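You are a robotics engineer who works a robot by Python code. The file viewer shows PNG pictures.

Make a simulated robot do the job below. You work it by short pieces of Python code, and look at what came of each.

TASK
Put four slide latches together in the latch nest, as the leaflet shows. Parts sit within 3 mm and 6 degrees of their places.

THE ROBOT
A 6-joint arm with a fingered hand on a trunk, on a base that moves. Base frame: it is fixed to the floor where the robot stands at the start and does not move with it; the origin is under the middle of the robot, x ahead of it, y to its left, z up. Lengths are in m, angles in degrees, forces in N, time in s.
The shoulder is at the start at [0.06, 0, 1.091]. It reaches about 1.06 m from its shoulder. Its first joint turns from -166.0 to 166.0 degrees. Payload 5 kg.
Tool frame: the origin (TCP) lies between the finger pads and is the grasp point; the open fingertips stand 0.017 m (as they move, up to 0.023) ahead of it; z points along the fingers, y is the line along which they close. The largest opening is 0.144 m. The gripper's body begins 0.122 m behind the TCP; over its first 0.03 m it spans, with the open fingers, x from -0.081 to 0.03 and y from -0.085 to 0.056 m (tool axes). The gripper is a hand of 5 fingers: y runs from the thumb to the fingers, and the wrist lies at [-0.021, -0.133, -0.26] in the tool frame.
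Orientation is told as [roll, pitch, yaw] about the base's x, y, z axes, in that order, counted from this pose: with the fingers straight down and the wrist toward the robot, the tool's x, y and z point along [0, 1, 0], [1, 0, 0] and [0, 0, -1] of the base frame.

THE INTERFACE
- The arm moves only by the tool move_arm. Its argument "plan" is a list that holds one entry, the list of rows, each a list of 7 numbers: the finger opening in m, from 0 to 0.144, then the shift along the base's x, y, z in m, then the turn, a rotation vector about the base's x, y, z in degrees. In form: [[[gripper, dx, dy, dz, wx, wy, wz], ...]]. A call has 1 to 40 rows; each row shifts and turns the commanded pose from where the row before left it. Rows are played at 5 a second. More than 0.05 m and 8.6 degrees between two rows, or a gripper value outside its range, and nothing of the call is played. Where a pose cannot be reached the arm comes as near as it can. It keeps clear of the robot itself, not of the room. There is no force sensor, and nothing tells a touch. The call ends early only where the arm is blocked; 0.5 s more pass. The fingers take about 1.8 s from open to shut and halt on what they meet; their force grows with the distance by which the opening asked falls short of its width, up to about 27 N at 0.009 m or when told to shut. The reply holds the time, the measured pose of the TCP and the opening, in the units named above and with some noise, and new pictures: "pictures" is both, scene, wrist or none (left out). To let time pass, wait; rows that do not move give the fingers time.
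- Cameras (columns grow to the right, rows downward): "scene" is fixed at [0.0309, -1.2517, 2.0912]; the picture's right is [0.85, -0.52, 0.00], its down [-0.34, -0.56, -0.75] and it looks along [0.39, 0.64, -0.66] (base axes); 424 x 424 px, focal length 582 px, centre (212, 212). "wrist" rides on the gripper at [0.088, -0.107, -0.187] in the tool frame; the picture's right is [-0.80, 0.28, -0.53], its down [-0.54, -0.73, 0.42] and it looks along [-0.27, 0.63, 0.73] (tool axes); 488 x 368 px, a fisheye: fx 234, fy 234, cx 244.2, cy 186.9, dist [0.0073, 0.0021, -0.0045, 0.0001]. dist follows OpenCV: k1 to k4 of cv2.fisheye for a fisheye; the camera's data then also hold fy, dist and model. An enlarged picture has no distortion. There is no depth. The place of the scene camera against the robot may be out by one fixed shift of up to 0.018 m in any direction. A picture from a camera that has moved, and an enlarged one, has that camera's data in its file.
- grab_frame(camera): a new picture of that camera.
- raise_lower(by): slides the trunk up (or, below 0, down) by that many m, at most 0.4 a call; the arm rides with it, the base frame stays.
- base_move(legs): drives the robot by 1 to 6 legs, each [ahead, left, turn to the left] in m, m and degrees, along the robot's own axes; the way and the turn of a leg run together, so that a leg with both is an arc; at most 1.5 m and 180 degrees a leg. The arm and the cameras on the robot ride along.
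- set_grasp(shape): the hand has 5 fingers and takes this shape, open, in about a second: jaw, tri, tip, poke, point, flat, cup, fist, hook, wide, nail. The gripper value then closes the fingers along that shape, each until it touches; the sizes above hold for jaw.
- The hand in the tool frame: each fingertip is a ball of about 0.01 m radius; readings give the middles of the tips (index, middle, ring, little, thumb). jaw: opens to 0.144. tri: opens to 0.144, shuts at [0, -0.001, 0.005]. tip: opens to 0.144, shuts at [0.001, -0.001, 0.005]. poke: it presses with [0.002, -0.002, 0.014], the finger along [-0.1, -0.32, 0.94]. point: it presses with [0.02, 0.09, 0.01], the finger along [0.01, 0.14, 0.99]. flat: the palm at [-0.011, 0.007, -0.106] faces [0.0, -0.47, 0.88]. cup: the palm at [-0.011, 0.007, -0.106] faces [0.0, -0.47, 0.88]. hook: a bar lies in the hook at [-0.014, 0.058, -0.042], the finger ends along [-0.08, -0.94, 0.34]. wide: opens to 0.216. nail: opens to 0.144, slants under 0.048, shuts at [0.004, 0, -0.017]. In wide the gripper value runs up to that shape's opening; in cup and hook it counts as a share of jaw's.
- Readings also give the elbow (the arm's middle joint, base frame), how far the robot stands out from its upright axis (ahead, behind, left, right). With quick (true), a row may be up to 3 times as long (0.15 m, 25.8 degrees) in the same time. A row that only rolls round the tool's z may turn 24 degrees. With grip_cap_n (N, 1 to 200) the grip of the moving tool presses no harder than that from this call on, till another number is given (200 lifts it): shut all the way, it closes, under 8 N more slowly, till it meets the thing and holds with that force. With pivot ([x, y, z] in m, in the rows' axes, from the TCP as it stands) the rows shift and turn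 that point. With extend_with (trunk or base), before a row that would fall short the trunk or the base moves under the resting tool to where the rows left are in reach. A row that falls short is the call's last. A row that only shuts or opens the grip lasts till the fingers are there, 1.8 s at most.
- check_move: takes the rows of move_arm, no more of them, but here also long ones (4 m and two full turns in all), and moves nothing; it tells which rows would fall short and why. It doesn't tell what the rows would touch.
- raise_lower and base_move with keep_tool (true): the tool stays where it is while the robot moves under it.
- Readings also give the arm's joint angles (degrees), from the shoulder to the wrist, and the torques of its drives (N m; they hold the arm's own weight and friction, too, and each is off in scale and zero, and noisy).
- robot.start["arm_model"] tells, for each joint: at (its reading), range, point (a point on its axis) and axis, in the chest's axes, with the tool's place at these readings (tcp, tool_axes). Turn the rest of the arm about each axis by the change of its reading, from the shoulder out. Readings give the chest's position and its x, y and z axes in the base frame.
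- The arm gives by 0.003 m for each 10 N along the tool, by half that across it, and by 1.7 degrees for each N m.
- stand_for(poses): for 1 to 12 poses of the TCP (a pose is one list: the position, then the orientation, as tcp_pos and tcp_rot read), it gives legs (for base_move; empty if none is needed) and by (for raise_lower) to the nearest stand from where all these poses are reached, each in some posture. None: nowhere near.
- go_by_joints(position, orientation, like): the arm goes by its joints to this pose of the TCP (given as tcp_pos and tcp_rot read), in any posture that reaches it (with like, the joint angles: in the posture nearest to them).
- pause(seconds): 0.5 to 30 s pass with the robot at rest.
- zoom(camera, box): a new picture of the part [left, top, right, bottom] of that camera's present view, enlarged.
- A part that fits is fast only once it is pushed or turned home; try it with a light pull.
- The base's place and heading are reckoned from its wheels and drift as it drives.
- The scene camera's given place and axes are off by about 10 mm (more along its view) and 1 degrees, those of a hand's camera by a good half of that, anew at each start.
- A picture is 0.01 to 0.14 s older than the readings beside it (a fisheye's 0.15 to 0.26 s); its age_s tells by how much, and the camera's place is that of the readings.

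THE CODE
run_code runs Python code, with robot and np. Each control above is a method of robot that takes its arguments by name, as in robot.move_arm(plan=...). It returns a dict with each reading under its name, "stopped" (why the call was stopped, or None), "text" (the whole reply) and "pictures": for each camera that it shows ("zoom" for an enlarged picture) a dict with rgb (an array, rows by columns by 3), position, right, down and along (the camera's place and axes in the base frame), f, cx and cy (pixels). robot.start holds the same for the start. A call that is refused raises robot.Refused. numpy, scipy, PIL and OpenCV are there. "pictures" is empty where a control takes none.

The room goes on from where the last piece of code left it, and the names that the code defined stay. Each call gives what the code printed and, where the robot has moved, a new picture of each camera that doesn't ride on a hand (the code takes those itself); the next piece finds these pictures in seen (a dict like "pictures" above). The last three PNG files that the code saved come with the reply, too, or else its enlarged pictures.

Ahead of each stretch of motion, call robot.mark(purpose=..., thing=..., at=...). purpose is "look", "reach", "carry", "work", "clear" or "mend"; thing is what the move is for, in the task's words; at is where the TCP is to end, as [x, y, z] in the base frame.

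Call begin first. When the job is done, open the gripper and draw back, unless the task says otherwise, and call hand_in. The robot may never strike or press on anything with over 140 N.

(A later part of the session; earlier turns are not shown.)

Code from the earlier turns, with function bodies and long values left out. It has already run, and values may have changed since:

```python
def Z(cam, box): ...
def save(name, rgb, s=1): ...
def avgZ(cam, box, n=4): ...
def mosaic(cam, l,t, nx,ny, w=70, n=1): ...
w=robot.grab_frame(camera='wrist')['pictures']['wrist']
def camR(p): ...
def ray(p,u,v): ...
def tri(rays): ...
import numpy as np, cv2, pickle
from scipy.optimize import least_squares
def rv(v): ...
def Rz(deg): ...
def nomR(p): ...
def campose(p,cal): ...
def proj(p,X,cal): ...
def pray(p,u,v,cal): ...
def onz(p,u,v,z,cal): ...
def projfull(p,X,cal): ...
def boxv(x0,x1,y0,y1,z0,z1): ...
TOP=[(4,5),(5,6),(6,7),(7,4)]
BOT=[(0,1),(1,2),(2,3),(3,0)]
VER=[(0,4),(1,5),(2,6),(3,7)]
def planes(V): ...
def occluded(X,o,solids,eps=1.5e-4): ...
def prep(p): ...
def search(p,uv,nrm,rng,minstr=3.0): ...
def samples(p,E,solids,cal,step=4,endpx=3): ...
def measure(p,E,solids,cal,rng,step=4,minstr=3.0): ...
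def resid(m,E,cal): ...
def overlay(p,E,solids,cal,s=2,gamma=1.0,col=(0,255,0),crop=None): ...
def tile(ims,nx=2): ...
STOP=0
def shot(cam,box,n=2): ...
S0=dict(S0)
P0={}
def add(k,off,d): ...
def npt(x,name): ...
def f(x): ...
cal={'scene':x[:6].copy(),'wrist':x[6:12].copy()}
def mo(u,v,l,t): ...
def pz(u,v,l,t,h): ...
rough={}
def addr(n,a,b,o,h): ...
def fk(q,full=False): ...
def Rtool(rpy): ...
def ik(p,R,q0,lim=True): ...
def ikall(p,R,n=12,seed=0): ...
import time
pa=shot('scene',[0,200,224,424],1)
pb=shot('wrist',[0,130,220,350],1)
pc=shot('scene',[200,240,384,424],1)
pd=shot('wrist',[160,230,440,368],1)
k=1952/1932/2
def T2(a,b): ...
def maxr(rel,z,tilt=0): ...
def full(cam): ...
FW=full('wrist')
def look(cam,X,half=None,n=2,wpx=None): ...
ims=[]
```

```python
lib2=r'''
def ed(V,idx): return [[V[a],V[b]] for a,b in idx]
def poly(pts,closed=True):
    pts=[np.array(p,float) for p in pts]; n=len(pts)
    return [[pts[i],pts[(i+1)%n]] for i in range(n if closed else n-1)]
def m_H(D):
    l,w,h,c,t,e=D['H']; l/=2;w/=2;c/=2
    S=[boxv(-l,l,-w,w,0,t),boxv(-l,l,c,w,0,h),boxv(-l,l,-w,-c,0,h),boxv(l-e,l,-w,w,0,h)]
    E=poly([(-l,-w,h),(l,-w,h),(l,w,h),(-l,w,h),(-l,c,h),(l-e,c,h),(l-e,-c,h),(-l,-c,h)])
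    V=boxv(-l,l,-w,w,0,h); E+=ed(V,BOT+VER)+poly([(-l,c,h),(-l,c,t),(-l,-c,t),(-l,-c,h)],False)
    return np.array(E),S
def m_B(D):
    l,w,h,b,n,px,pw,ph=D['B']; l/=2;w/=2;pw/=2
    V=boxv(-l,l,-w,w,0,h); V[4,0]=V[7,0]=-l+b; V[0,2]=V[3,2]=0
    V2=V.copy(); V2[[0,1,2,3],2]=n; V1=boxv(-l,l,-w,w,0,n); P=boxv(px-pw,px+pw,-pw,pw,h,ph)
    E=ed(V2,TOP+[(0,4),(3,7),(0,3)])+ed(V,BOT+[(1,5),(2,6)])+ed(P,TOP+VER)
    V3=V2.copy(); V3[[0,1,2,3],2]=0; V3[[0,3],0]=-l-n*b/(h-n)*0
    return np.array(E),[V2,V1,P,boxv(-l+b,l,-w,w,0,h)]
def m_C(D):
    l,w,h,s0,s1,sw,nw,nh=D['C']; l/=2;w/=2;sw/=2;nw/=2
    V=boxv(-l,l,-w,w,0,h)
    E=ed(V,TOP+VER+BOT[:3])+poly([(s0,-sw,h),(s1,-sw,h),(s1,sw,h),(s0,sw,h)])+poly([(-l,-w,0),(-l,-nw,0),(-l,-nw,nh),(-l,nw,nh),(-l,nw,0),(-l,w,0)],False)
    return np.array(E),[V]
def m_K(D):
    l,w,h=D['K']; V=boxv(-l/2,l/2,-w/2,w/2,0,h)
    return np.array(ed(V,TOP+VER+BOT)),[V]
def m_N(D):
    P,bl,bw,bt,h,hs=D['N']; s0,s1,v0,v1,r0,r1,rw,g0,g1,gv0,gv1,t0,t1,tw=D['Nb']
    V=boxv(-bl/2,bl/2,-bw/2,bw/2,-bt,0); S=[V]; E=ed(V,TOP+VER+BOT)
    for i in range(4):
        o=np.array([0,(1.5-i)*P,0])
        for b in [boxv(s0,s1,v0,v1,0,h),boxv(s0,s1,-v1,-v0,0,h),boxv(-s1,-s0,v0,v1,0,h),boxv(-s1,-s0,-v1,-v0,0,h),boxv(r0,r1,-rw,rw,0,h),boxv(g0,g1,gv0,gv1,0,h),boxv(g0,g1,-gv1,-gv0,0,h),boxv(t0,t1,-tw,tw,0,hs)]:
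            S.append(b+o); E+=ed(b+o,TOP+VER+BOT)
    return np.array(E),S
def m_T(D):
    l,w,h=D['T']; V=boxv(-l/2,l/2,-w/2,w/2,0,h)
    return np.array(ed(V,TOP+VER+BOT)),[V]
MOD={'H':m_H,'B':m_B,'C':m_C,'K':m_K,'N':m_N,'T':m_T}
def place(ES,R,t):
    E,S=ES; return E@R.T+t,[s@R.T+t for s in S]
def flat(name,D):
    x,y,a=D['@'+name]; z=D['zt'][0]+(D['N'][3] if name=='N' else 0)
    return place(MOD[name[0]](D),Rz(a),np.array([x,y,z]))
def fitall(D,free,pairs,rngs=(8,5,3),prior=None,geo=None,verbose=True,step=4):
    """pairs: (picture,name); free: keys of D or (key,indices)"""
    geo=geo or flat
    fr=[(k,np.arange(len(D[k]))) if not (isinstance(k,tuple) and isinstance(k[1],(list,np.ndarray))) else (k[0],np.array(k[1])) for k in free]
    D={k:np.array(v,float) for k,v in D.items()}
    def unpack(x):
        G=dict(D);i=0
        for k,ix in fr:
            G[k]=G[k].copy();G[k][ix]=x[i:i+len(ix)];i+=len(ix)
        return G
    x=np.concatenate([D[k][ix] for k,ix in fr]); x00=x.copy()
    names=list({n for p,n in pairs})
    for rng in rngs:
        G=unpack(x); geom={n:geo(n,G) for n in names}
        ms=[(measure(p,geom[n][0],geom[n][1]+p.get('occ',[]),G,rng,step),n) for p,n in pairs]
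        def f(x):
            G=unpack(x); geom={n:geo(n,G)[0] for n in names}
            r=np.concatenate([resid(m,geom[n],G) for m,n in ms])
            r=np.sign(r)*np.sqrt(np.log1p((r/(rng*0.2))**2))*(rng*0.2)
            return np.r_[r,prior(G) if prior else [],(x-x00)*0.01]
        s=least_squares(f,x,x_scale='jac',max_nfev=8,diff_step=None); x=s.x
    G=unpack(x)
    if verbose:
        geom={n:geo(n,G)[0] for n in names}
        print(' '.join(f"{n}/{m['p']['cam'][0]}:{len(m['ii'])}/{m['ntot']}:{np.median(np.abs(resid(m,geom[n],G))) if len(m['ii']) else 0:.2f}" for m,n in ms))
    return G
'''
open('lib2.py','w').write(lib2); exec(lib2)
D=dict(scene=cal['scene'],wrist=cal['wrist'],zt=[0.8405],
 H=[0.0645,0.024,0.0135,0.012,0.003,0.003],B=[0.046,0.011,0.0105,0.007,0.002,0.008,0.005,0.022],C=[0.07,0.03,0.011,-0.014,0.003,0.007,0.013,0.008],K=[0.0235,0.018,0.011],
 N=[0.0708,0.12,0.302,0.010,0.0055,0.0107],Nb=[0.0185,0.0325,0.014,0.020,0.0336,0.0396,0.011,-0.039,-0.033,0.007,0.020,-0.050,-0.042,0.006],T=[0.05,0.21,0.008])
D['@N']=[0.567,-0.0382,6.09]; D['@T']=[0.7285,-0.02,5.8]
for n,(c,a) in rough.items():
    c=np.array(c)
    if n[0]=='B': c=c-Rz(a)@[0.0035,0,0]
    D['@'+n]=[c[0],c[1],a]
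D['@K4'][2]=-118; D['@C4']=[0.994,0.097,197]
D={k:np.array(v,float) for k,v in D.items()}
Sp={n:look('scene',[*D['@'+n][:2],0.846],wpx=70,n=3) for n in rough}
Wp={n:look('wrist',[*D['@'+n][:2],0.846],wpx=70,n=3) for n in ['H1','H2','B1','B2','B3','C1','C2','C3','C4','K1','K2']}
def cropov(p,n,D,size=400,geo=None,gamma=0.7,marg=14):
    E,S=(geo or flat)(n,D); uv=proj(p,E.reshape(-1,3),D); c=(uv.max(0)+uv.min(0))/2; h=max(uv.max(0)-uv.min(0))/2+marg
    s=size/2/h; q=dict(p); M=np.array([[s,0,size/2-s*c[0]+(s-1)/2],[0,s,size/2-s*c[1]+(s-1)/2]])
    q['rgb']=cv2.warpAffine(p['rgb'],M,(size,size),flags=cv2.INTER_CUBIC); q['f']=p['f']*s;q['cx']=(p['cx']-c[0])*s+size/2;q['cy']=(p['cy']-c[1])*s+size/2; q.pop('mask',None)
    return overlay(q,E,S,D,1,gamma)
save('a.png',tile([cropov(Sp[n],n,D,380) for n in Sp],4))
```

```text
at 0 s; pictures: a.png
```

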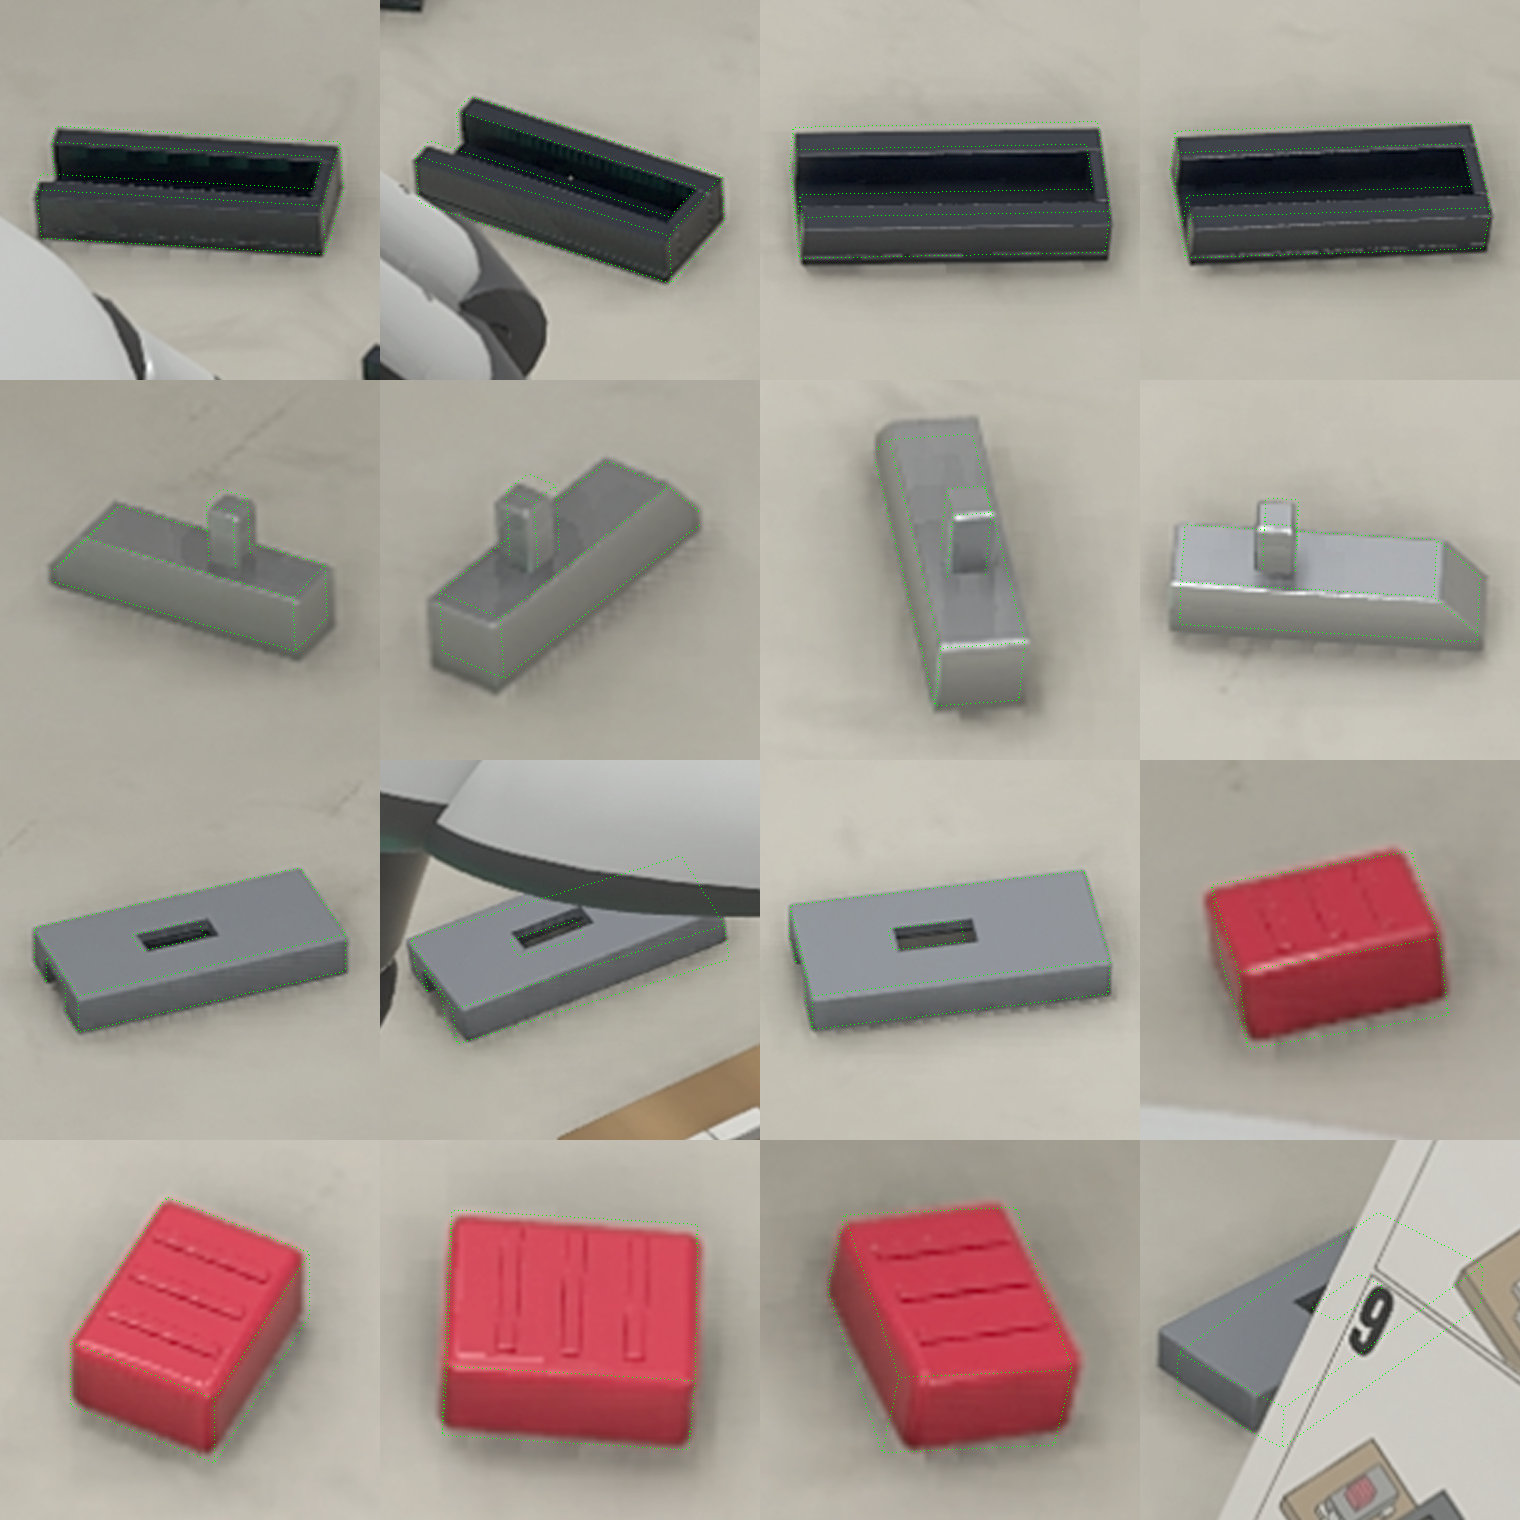

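```python
t0=time.time()
D['@C4']=np.array([0.990,0.101,197.])
for n in Sp:
    if n not in('C4',): D=fitall(D,['@'+n],[(Sp[n],n)],(6,4),verbose=False)
D=fitall(D,['@C4'],[(Wp['C4'],'C4')],(14,8,4))
def calprior(G): return np.r_[G['scene'][:3]/0.012,G['scene'][3:]/0.012,G['wrist'][:3]/0.004,G['wrist'][3:]/0.006]*0.3
prs=[(P0[k],'N') for k in P0]
D=fitall(D,['N','Nb','@N'],prs,(4,3))
D=fitall(D,['@T','T'],[(P0['s3'],'T'),(P0['w3'],'T')],(14,8,4))
print(time.time()-t0)
print(D['N'],D['Nb'],D['@N'],D['T'],D['@T'])
save('a.png',tile([cropov(Wp[n],n,D,380) for n in Wp],4))
save('b.png',tile([overlay(P0[k],*flat('N',D),D,2) for k in ('w2','s2')]))
```

```text
C4/w:79/79:0.39
N/w:631/631:0.17 N/w:877/878:0.15 N/w:279/279:0.07 N/s:616/664:0.30 N/s:729/758:0.44 N/s:167/167:0.20
T/s:340/382:1.00 T/w:492/492:0.38
4.440463304519653
[0.0708 0.1201 0.3026 0.0114 0.0052 0.0093] [ 0.0188  0.0326  0.0138  0.0201  0.0328  0.0401  0.0099 -0.0394 -0.0332  0.0078  0.0201 -0.0495 -0.0419  0.0059] [ 0.567  -0.0384  6.1859] [0.0566 0.2045 0.0001] [ 0.7308 -0.0194  6.2368]
at 0 s; pictures: a.png, b.png
```

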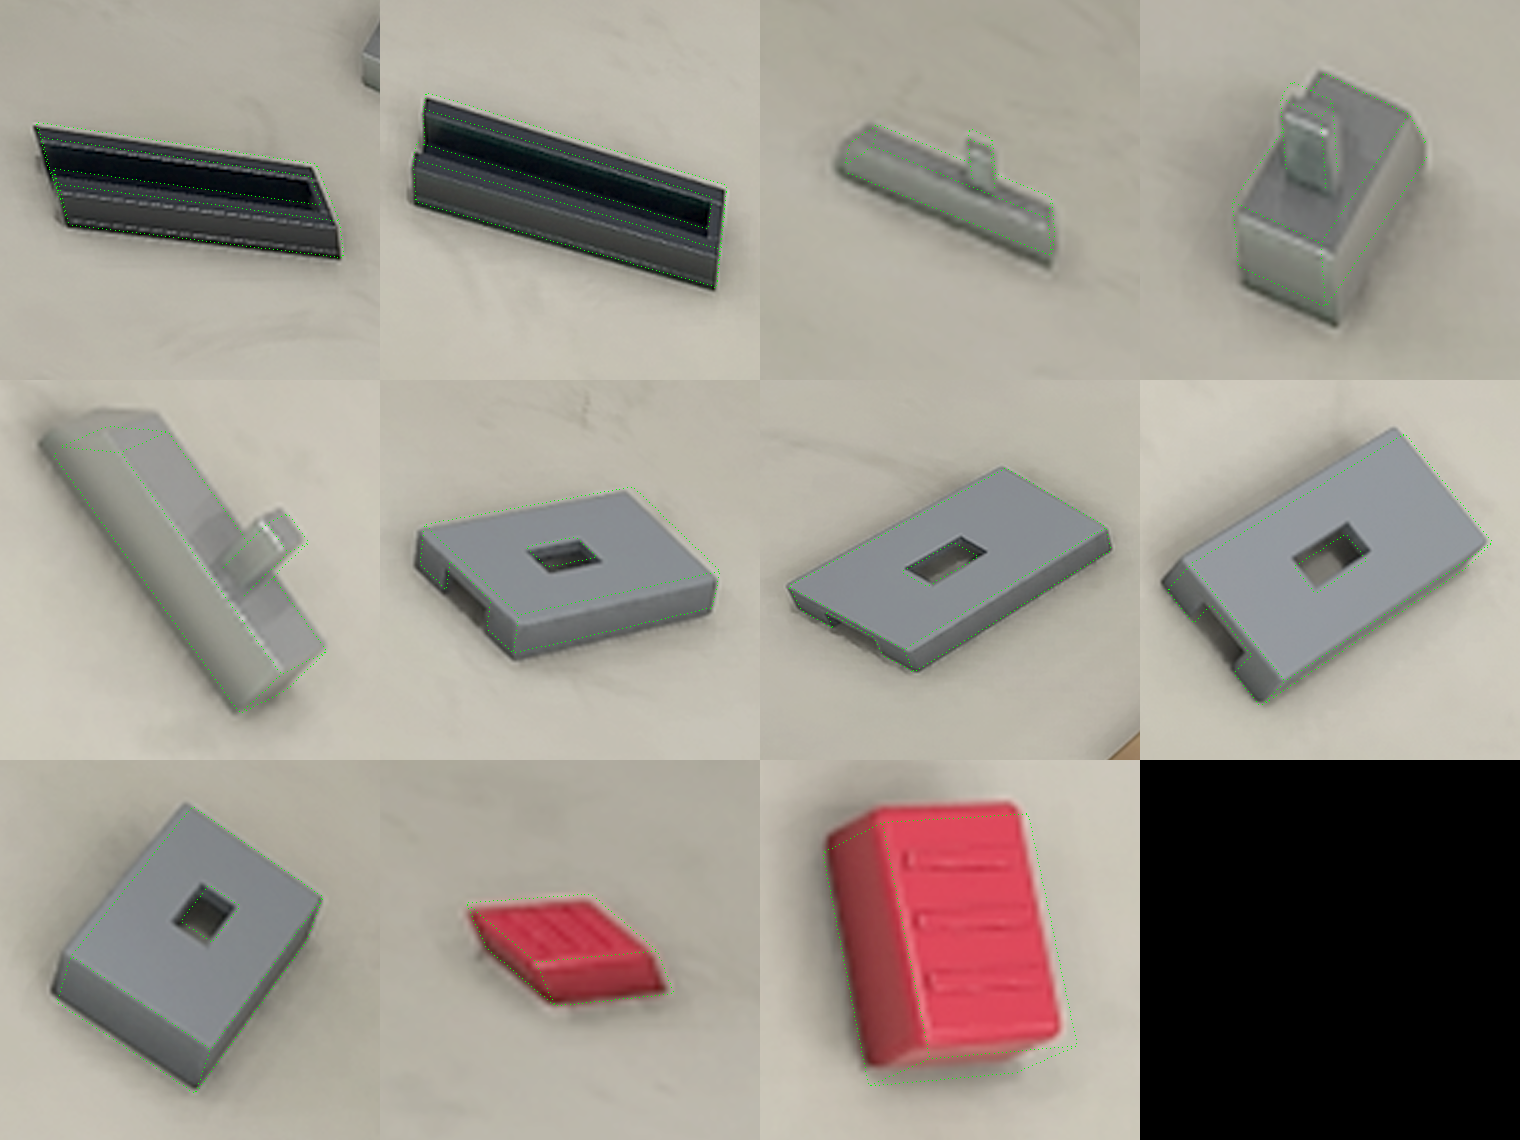

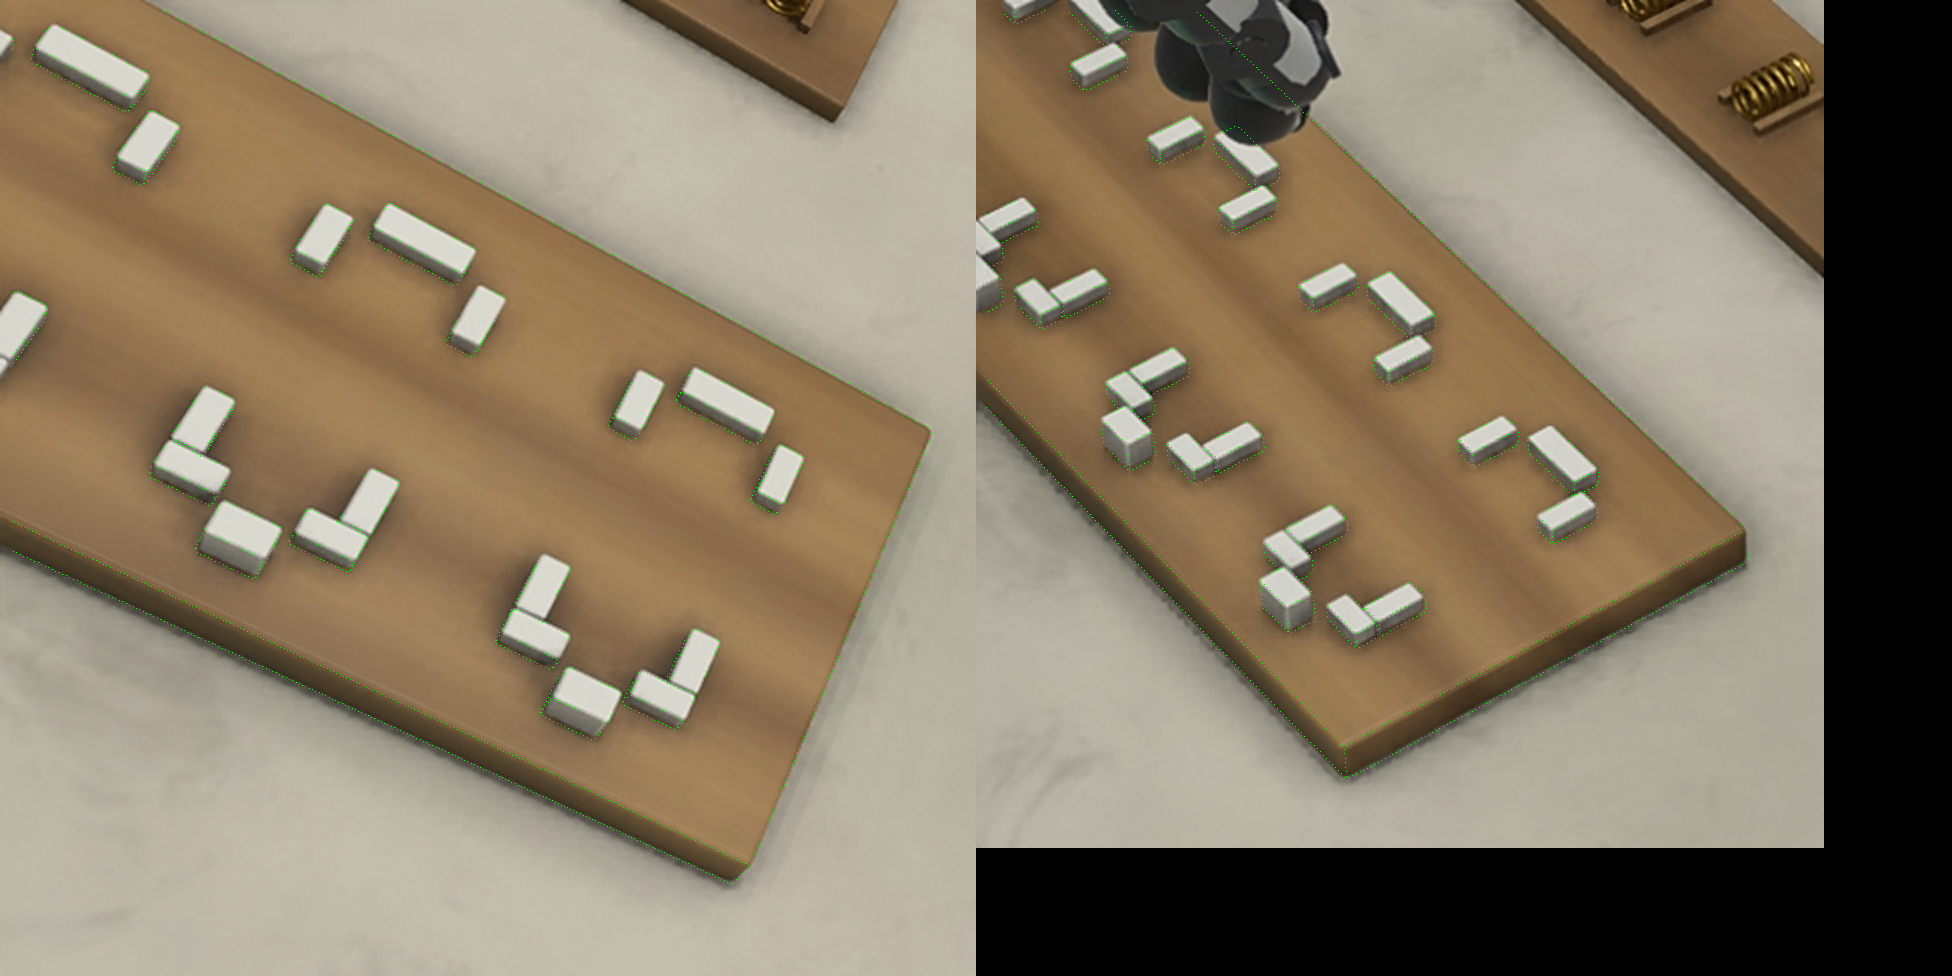

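```python
t0=time.time()
D['T']=np.array([0.05,0.2045,0.008]);D['@T']=np.array([0.729,-0.019,6.2]); D['zt']=np.array([0.8505-0.012]); D['N'][3]=0.012
D['H']=np.array([0.0645,0.024,0.0145,0.012,0.003,0.003]); D['B']=np.array([0.047,0.0115,0.0115,0.007,0.002,0.008,0.005,0.022])
for n in Sp:
    D=fitall(D,['@'+n],[(Sp[n],n)] if n!='C4' else [(Wp[n],n)],(6,4),verbose=False)
D=fitall(D,['@T','T'],[(P0['s3'],'T'),(P0['w3'],'T')],(5,3))
PR0=prs+[(Sp[n],n) for n in Sp if n not in('C4',)]+[(Wp[n],n) for n in Wp]+[(P0['s3'],'T'),(P0['w3'],'T')]
D=fitall(D,['scene','wrist','zt','N','Nb','@N','H','B','C','K','T','@T']+['@'+n for n in Sp],PR0,(5,3,2),prior=calprior,step=6)
print(time.time()-t0)
for k in D: print(k,D[k]*(1000 if k in ('H','B','C','K','N','Nb','T') else 1))
cal=D
save('a.png',tile([cropov(Sp[n],n,D,380) for n in ['H2','H3','B1','B4','C1','C3','K2','K4']]+[cropov(Wp[n],n,D,380) for n in ['H2','B3','C3','K2']],4))
LA=dict(w,cam='wrist',f=542.3,cx=190.5,cy=573.5); LS=dict(S0,f=1543.5,cx=-26.5,cy=296.8)
for a,b in [((113,18),(407,143)),((384,185),(1075,760)),((12,238),(83,790))]:
    print(tri([pray(LS,*a,D),pray(LA,b[0]/2.5,b[1]/2.5,D)]))
```

```text
T/s:280/281:0.17 T/w:317/351:0.20
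N/w:423/426:0.10 N/w:559/561:0.14 N/w:177/178:0.09 N/s:443/485:0.22 N/s:520/549:0.16 N/s:119/122:0.07 H1/s:87/94:0.16 H2/s:82/93:0.13 H3/s:134/134:0.14 H4/s:131/131:0.13 B1/s:38/39:0.09 B2/s:33/34:0.08 B3/s:33/41:0.25 B4/s:62/64:0.24 C1/s:74/75:0.10 C2/s:74/87:0.10 C3/s:94/99:0.17 K1/s:21/21:0.17 K2/s:35/36:0.15 K3/s:41/41:0.13 K4/s:30/30:0.10 H1/w:95/95:0.11 H2/w:116/116:0.13 B1/w:12/12:0.16 B2/w:23/25:0.10 B3/w:50/58:0.15 C1/w:60/60:0.10 C2/w:94/95:0.07 C3/w:94/110:0.33 C4/w:53/53:0.17 K1/w:10/10:0.19 K2/w:45/45:0.25 T/s:186/187:0.08 T/w:233/233:0.06
38.5412437915802
scene [ 0.0055  0.0015 -0.0012  0.0001  0.0149  0.0004]
wrist [ 0.0015 -0.0007  0.0007 -0.0054 -0.0023 -0.0013]
zt [0.8415]
H [64.5267 26.063  11.5548 13.0995  0.2543  2.9461]
B [48.8682 11.7315 12.0491  7.1018  3.6112  8.9534  5.5019 22.4806]
C [ 70.8061  32.3855  10.178  -12.4852   6.1643   7.9898  13.1021   7.1036]
K [23.9068 17.6947  9.5087]
N [ 70.919  120.7101 303.0945  10.9423   5.1463   8.3315]
Nb [ 18.9009  32.7653  13.7957  20.1302  33.0029  40.3834   9.9675 -39.524  -33.3042   7.737   20.1109 -49.072  -41.5049   5.6686]
T [ 50.4791 202.352    7.0661]
@N [ 0.5716 -0.0407  6.0242]
@T [ 0.7329 -0.0236  6.0626]
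@H1 [  0.698    0.2793 -37.4673]
@H2 [  0.7108   0.1672 -58.4601]
@H3 [  0.6915  -0.4814 -30.4954]
@H4 [  0.7977  -0.4942 -28.3628]
@B1 [  0.8758   0.3991 -59.0092]
@B2 [   0.8127    0.3039 -155.5189]
@B3 [   0.8528   -0.2675 -116.4415]
@B4 [  0.5841  -0.4597 144.1554]
@C1 [  0.9335   0.2058 -10.419 ]
@C2 [0.531  0.1759 1.7401]
@C3 [  0.7266  -0.2258 -21.9278]
@K1 [  0.6475   0.3732 -10.8311]
@K2 [ 0.5752 -0.3718 32.1496]
@K3 [  0.5988  -0.5464 -37.0429]
@K4 [   1.0367   -0.4344 -111.2237]
@C4 [  0.9996   0.0972 188.6071]
(array([1.055 , 0.0357, 1.1102]), [np.float64(7.93852296461382e-05), np.float64(7.938522964620059e-05)])
(array([ 1.1002, -0.3877,  1.1113]), [np.float64(0.0003461494281326971), np.float64(0.0003461494281329427)])
(array([0.9057, 0.0185, 0.843 ]), [np.float64(0.001715216887912634), np.float64(0.0017152168879126905)])
at 0 s; pictures: a.png
```

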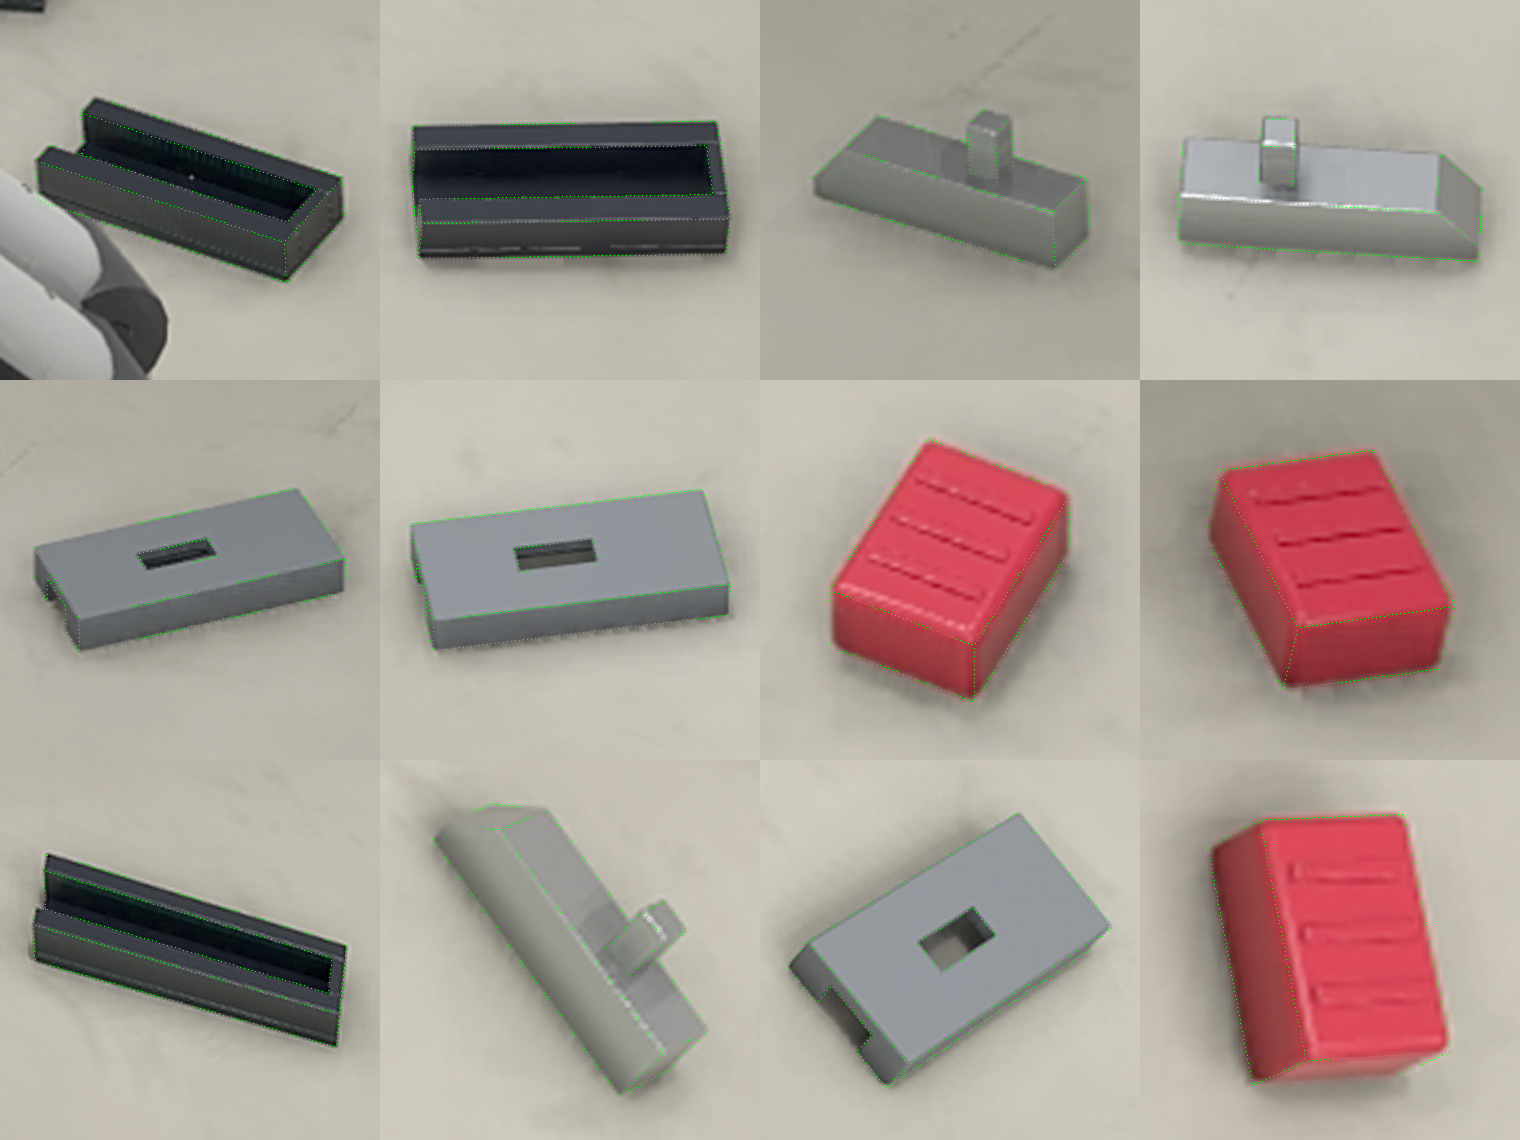

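```python
D['H']=np.array([0.0645,0.026,0.0145,0.013,0.0025,0.003])
D=fitall(D,['H']+['@H%d'%i for i in (1,2,3,4)],[(p,n) for p,n in PR0 if n[0]=='H'],(3,2))
print(D['H']*1000); cal=D
print('edge',onz(pb,(1300-966)*k if False else (1300-966)*1952/1932/2,108*1952/1932/2,D['zt'][0],D),onz(pb,(1600-966)*1952/1932/2,228*1952/1932/2,D['zt'][0],D),onz(pc,112*1952/1932/2,(1632-966)*1952/1932/2,D['zt'][0],D),onz(pa,400*1952/1932/2,215*1952/1932/2,D['zt'][0],D))
robot.mark(purpose='reach',thing='first latch housing',at=[0.6915,-0.4814,0.858])
r=robot.set_grasp(shape='tip'); print(r['text'])
r=robot.base_move(legs=[[0.20,-0.09,0]]); print(r['text'])
```

```text
H1/s:95/146:0.16 H2/s:104/146:0.24 H3/s:167/211:0.15 H4/s:154/206:0.17 H1/w:121/147:0.35 H2/w:146/177:0.11
[64.4326 28.3108 12.4268  9.4218  0.9479  2.9275]
edge [0.4184 0.1516 0.8415] [ 0.4509 -0.1343  0.8415] [ 0.4875 -0.6128  0.8415] [ 0.4249 -0.0638  0.8415]
time_s: 0.9
tcp_pos: [0.3982, -0.2214, 1.1343]
tcp_rot: [0.0, 0.0, -0.1]
opening: 0.14
shape: tip
fingertips: [[0.0006, 0.0761, 0.0062], [-0.0129, -0.0046, -0.0595], [-0.0365, -0.0104, -0.0757], [-0.0524, -0.0131, -0.0802], [0.0002, -0.0827, 0.0034]]
joint angles: [49.8, -21.5, 0.0, 122.5, 14.4, 67.7, -81.0]
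joint torques: [0.82, -10.18, -0.31, -17.14, 1.91, -0.19, -0.09]
elbow: [-0.001, 0.0723, 1.4323]
trunk travel left (down, up): [-0.5, 0.09]
robot x, y, heading: [-0.0009, 0.0036, 0.2]
stands out: [0.487, 0.319, 0.319, 0.319]
chest position: [0.001, -0.0005, 1.0914]
chest axes: [[1.0, 0.0, 0.0], [0.0, 1.0, 0.0], [0.0, 0.0, 1.0]]
time_s: 2.7
tcp_pos: [0.5953, -0.3124, 1.1343]
tcp_rot: [0.0, 0.0, -0.1]
opening: 0.14
shape: tip
fingertips: [[0.0006, 0.0761, 0.0062], [-0.013, -0.0044, -0.0669], [-0.0371, -0.0105, -0.0786], [-0.0513, -0.0114, -0.087], [0.0002, -0.0827, 0.0034]]
joint angles: [49.8, -21.4, 0.0, 122.5, 14.3, 67.8, -81.0]
joint torques: [0.68, -10.91, -0.25, -17.08, 1.91, -0.23, -0.1]
elbow: [0.1973, -0.02, 1.434]
trunk travel left (down, up): [-0.5, 0.09]
robot x, y, heading: [0.1998, -0.0932, -0.3]
stands out: [0.487, 0.319, 0.319, 0.319]
chest position: [0.1983, -0.0887, 1.0903]
chest axes: [[1.0, -0.0034, 0.0003], [0.0034, 1.0, -0.0002], [-0.0003, 0.0002, 1.0]]
at 3 s; pictures: scene
```

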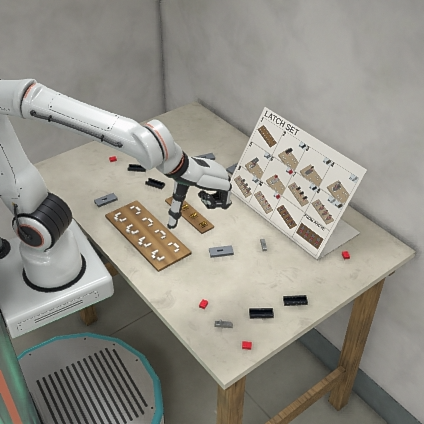

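```python
LOG={}
def newstop(r):
    global STOP,FW,LAST
    STOP+=1; LAST=r; FW=full('wrist'); LOG[STOP]=dict(r={k:v for k,v in r.items() if k!='pictures'},cam=(FW['position'].copy(),nomR(FW)))
    Rt=Rtool(r['tcp_rot']); print('stop',STOP,'tcp',r['tcp_pos'],r['tcp_rot'],'open',r['opening'],'cam in tool',Rt.T@(FW['position']-r['tcp_pos'])*1000)
LOG[0]=dict(r={k:v for k,v in robot.start.items() if k!='pictures'},cam=(w['position'],nomR(w)))
print('cam in tool 0',Rtool([0.1,0,0]).T@(w['position']-np.array(robot.start['tcp_pos']))*1000)
D['H']=np.array([0.0645,0.026,0.0145,0.013,0.0025,0.003])
for n in ['H1','H2','H3','H4']: D=fitall(D,['@'+n],[(Sp[n],n)],(5,3),verbose=False)
cal=D
newstop(r)
save('a.png',FW['rgb'],2)
Rt=Rtool(r['tcp_rot']); tips=np.array(r['tcp_pos'])+np.array(r['fingertips'])@Rt.T
def circ(p,X,rad,im,s,D,col=(0,255,0)):
    R,t=campose(p,D); d=(X-t); L=np.linalg.norm(d); d/=L; a=np.cross(d,[0,0,1.]);a/=np.linalg.norm(a);b=np.cross(d,a)
    th=np.linspace(0,2*np.pi,90); uv=proj(p,X+rad*(np.outer(np.cos(th),a)+np.outer(np.sin(th),b)),D)*s
    for u,v in np.r_[uv,proj(p,X,D)*s]:
        if 0<=u<im.shape[1] and 0<=v<im.shape[0]: cv2.circle(im,(int(u),int(v)),1,col,-1)
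    return im
ims=[];FP1={}
for cam in ('wrist','scene'):
    for i in (0,4):
        p=look(cam,tips[i]+[0,0,0.01],wpx=70 if cam=='wrist' else 40,n=3); FP1[cam,i]=p
        s=800/p['rgb'].shape[0]; im=overlay(p,None,[],D,s,0.55); ims.append(circ(p,tips[i],0.01,im,s,D))
save('b.png',tile(ims,2))
```

```text
cam in tool 0 [  88.628  -106.8    -187.8456]
stop 1 tcp [0.5953, -0.3124, 1.1343] [0.0, 0.0, -0.1] open 0.14 cam in tool [  89.8149 -106.1569 -186.9   ]
at 3 s; pictures: a.png, b.png
```

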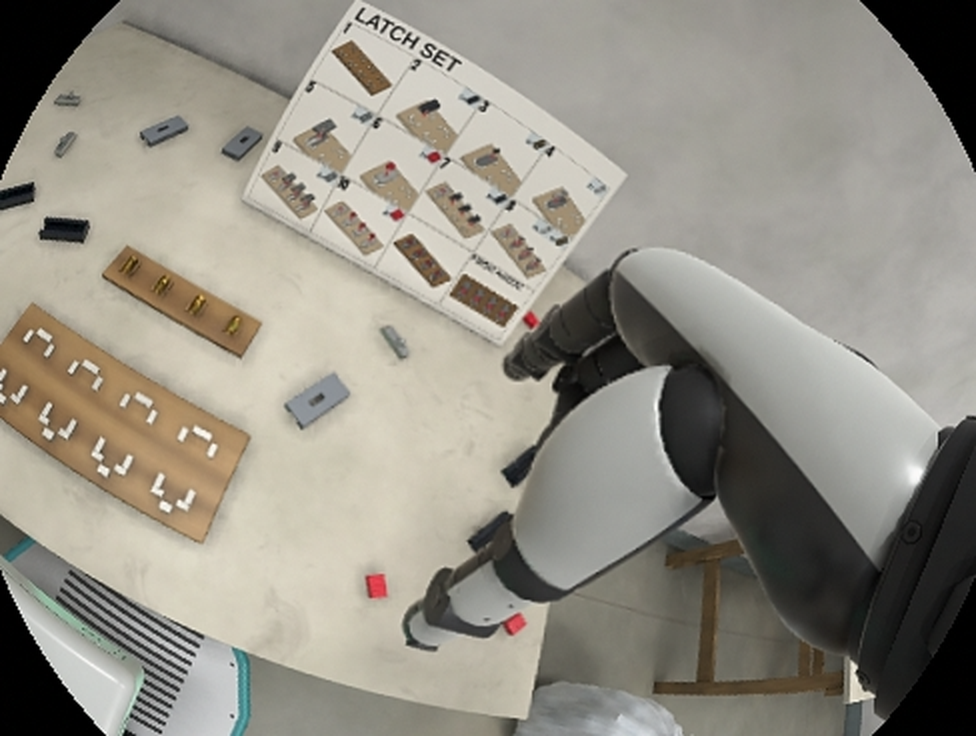

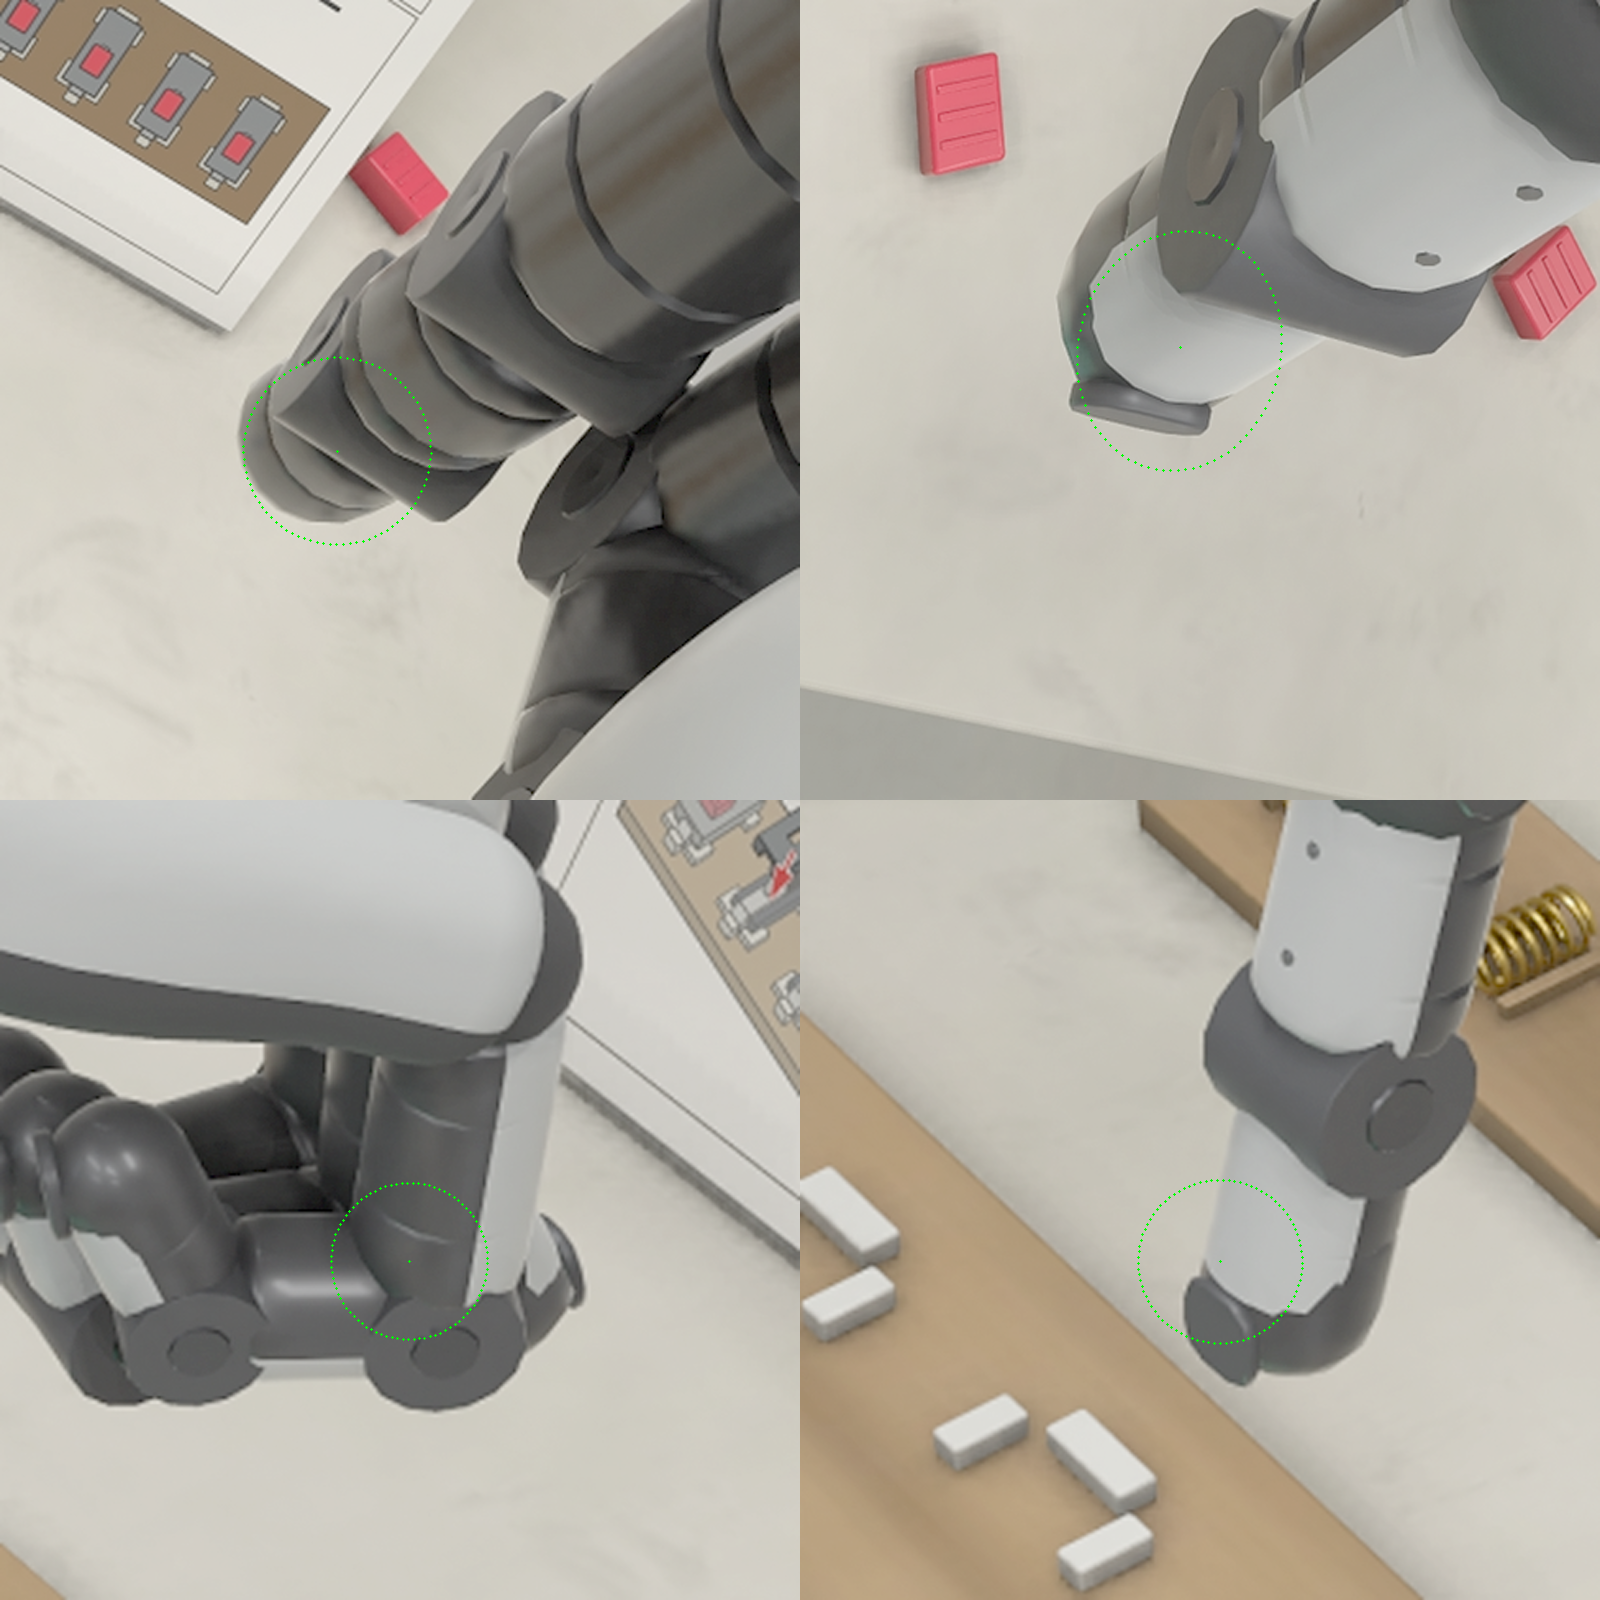

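```python
def stpos(i,D,u=0,v=0,z=0):
    x,y,a=D['@N']; return np.array([x,y,D['zt'][0]+D['N'][3]+z])+Rz(a)@np.array([u,(1.5-i)*D['N'][0]+v,0])
def ppos(n,D,z=0.005): return np.array([*D['@'+n][:2],D['zt'][0]+z])
PR1=[(look('wrist',stpos(i,D),wpx=80),'N') for i in (3,2,1)]+[(look('wrist',ppos(n,D),wpx=70),n) for n in ['C3','B3','K2','C4','C1','H2']]+[(look('wrist',ppos('T',D),wpx=100),'T')]
D['stop',1]=np.zeros(6)
def stopprior(s,st=0.005,sr=0.01): return lambda G: np.r_[G['stop',s][:3]/st,G['stop',s][3:]/sr]*0.3
D=fitall(D,[(('stop',1),[0,1,5])],PR1,(16,10,6,4),prior=stopprior(1))
print(D['stop',1]*1000)
D=fitall(D,[(('stop',1),[0,1,2,3,4,5])],PR1,(4,3,2),prior=stopprior(1)); cal=D
print(D['stop',1]*1000)
save('a.png',tile([overlay(p,*flat(n,D),D,1.3) for p,n in PR1[:4]],2))
```

```text
N/w:874/874:0.82 N/w:1013/1013:0.87 N/w:929/929:0.94 C3/w:234/234:0.87 B3/w:105/117:0.32 K2/w:81/81:1.13 C4/w:104/105:0.34 C1/w:102/102:1.47 H2/w:82/82:1.31 T/w:297/297:0.41
[ 4.3572 -2.8612  0.      0.      0.      0.4103]
N/w:864/873:0.25 N/w:984/1012:0.22 N/w:903/925:0.15 C3/w:223/234:0.19 B3/w:98/117:0.29 K2/w:81/81:0.68 C4/w:105/105:0.24 C1/w:101/102:0.09 H2/w:82/82:1.57 T/w:296/296:0.09
[ 5.2422 -4.8965  2.0318  3.0344  3.2155  0.515 ]
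at 3 s; pictures: a.png
```

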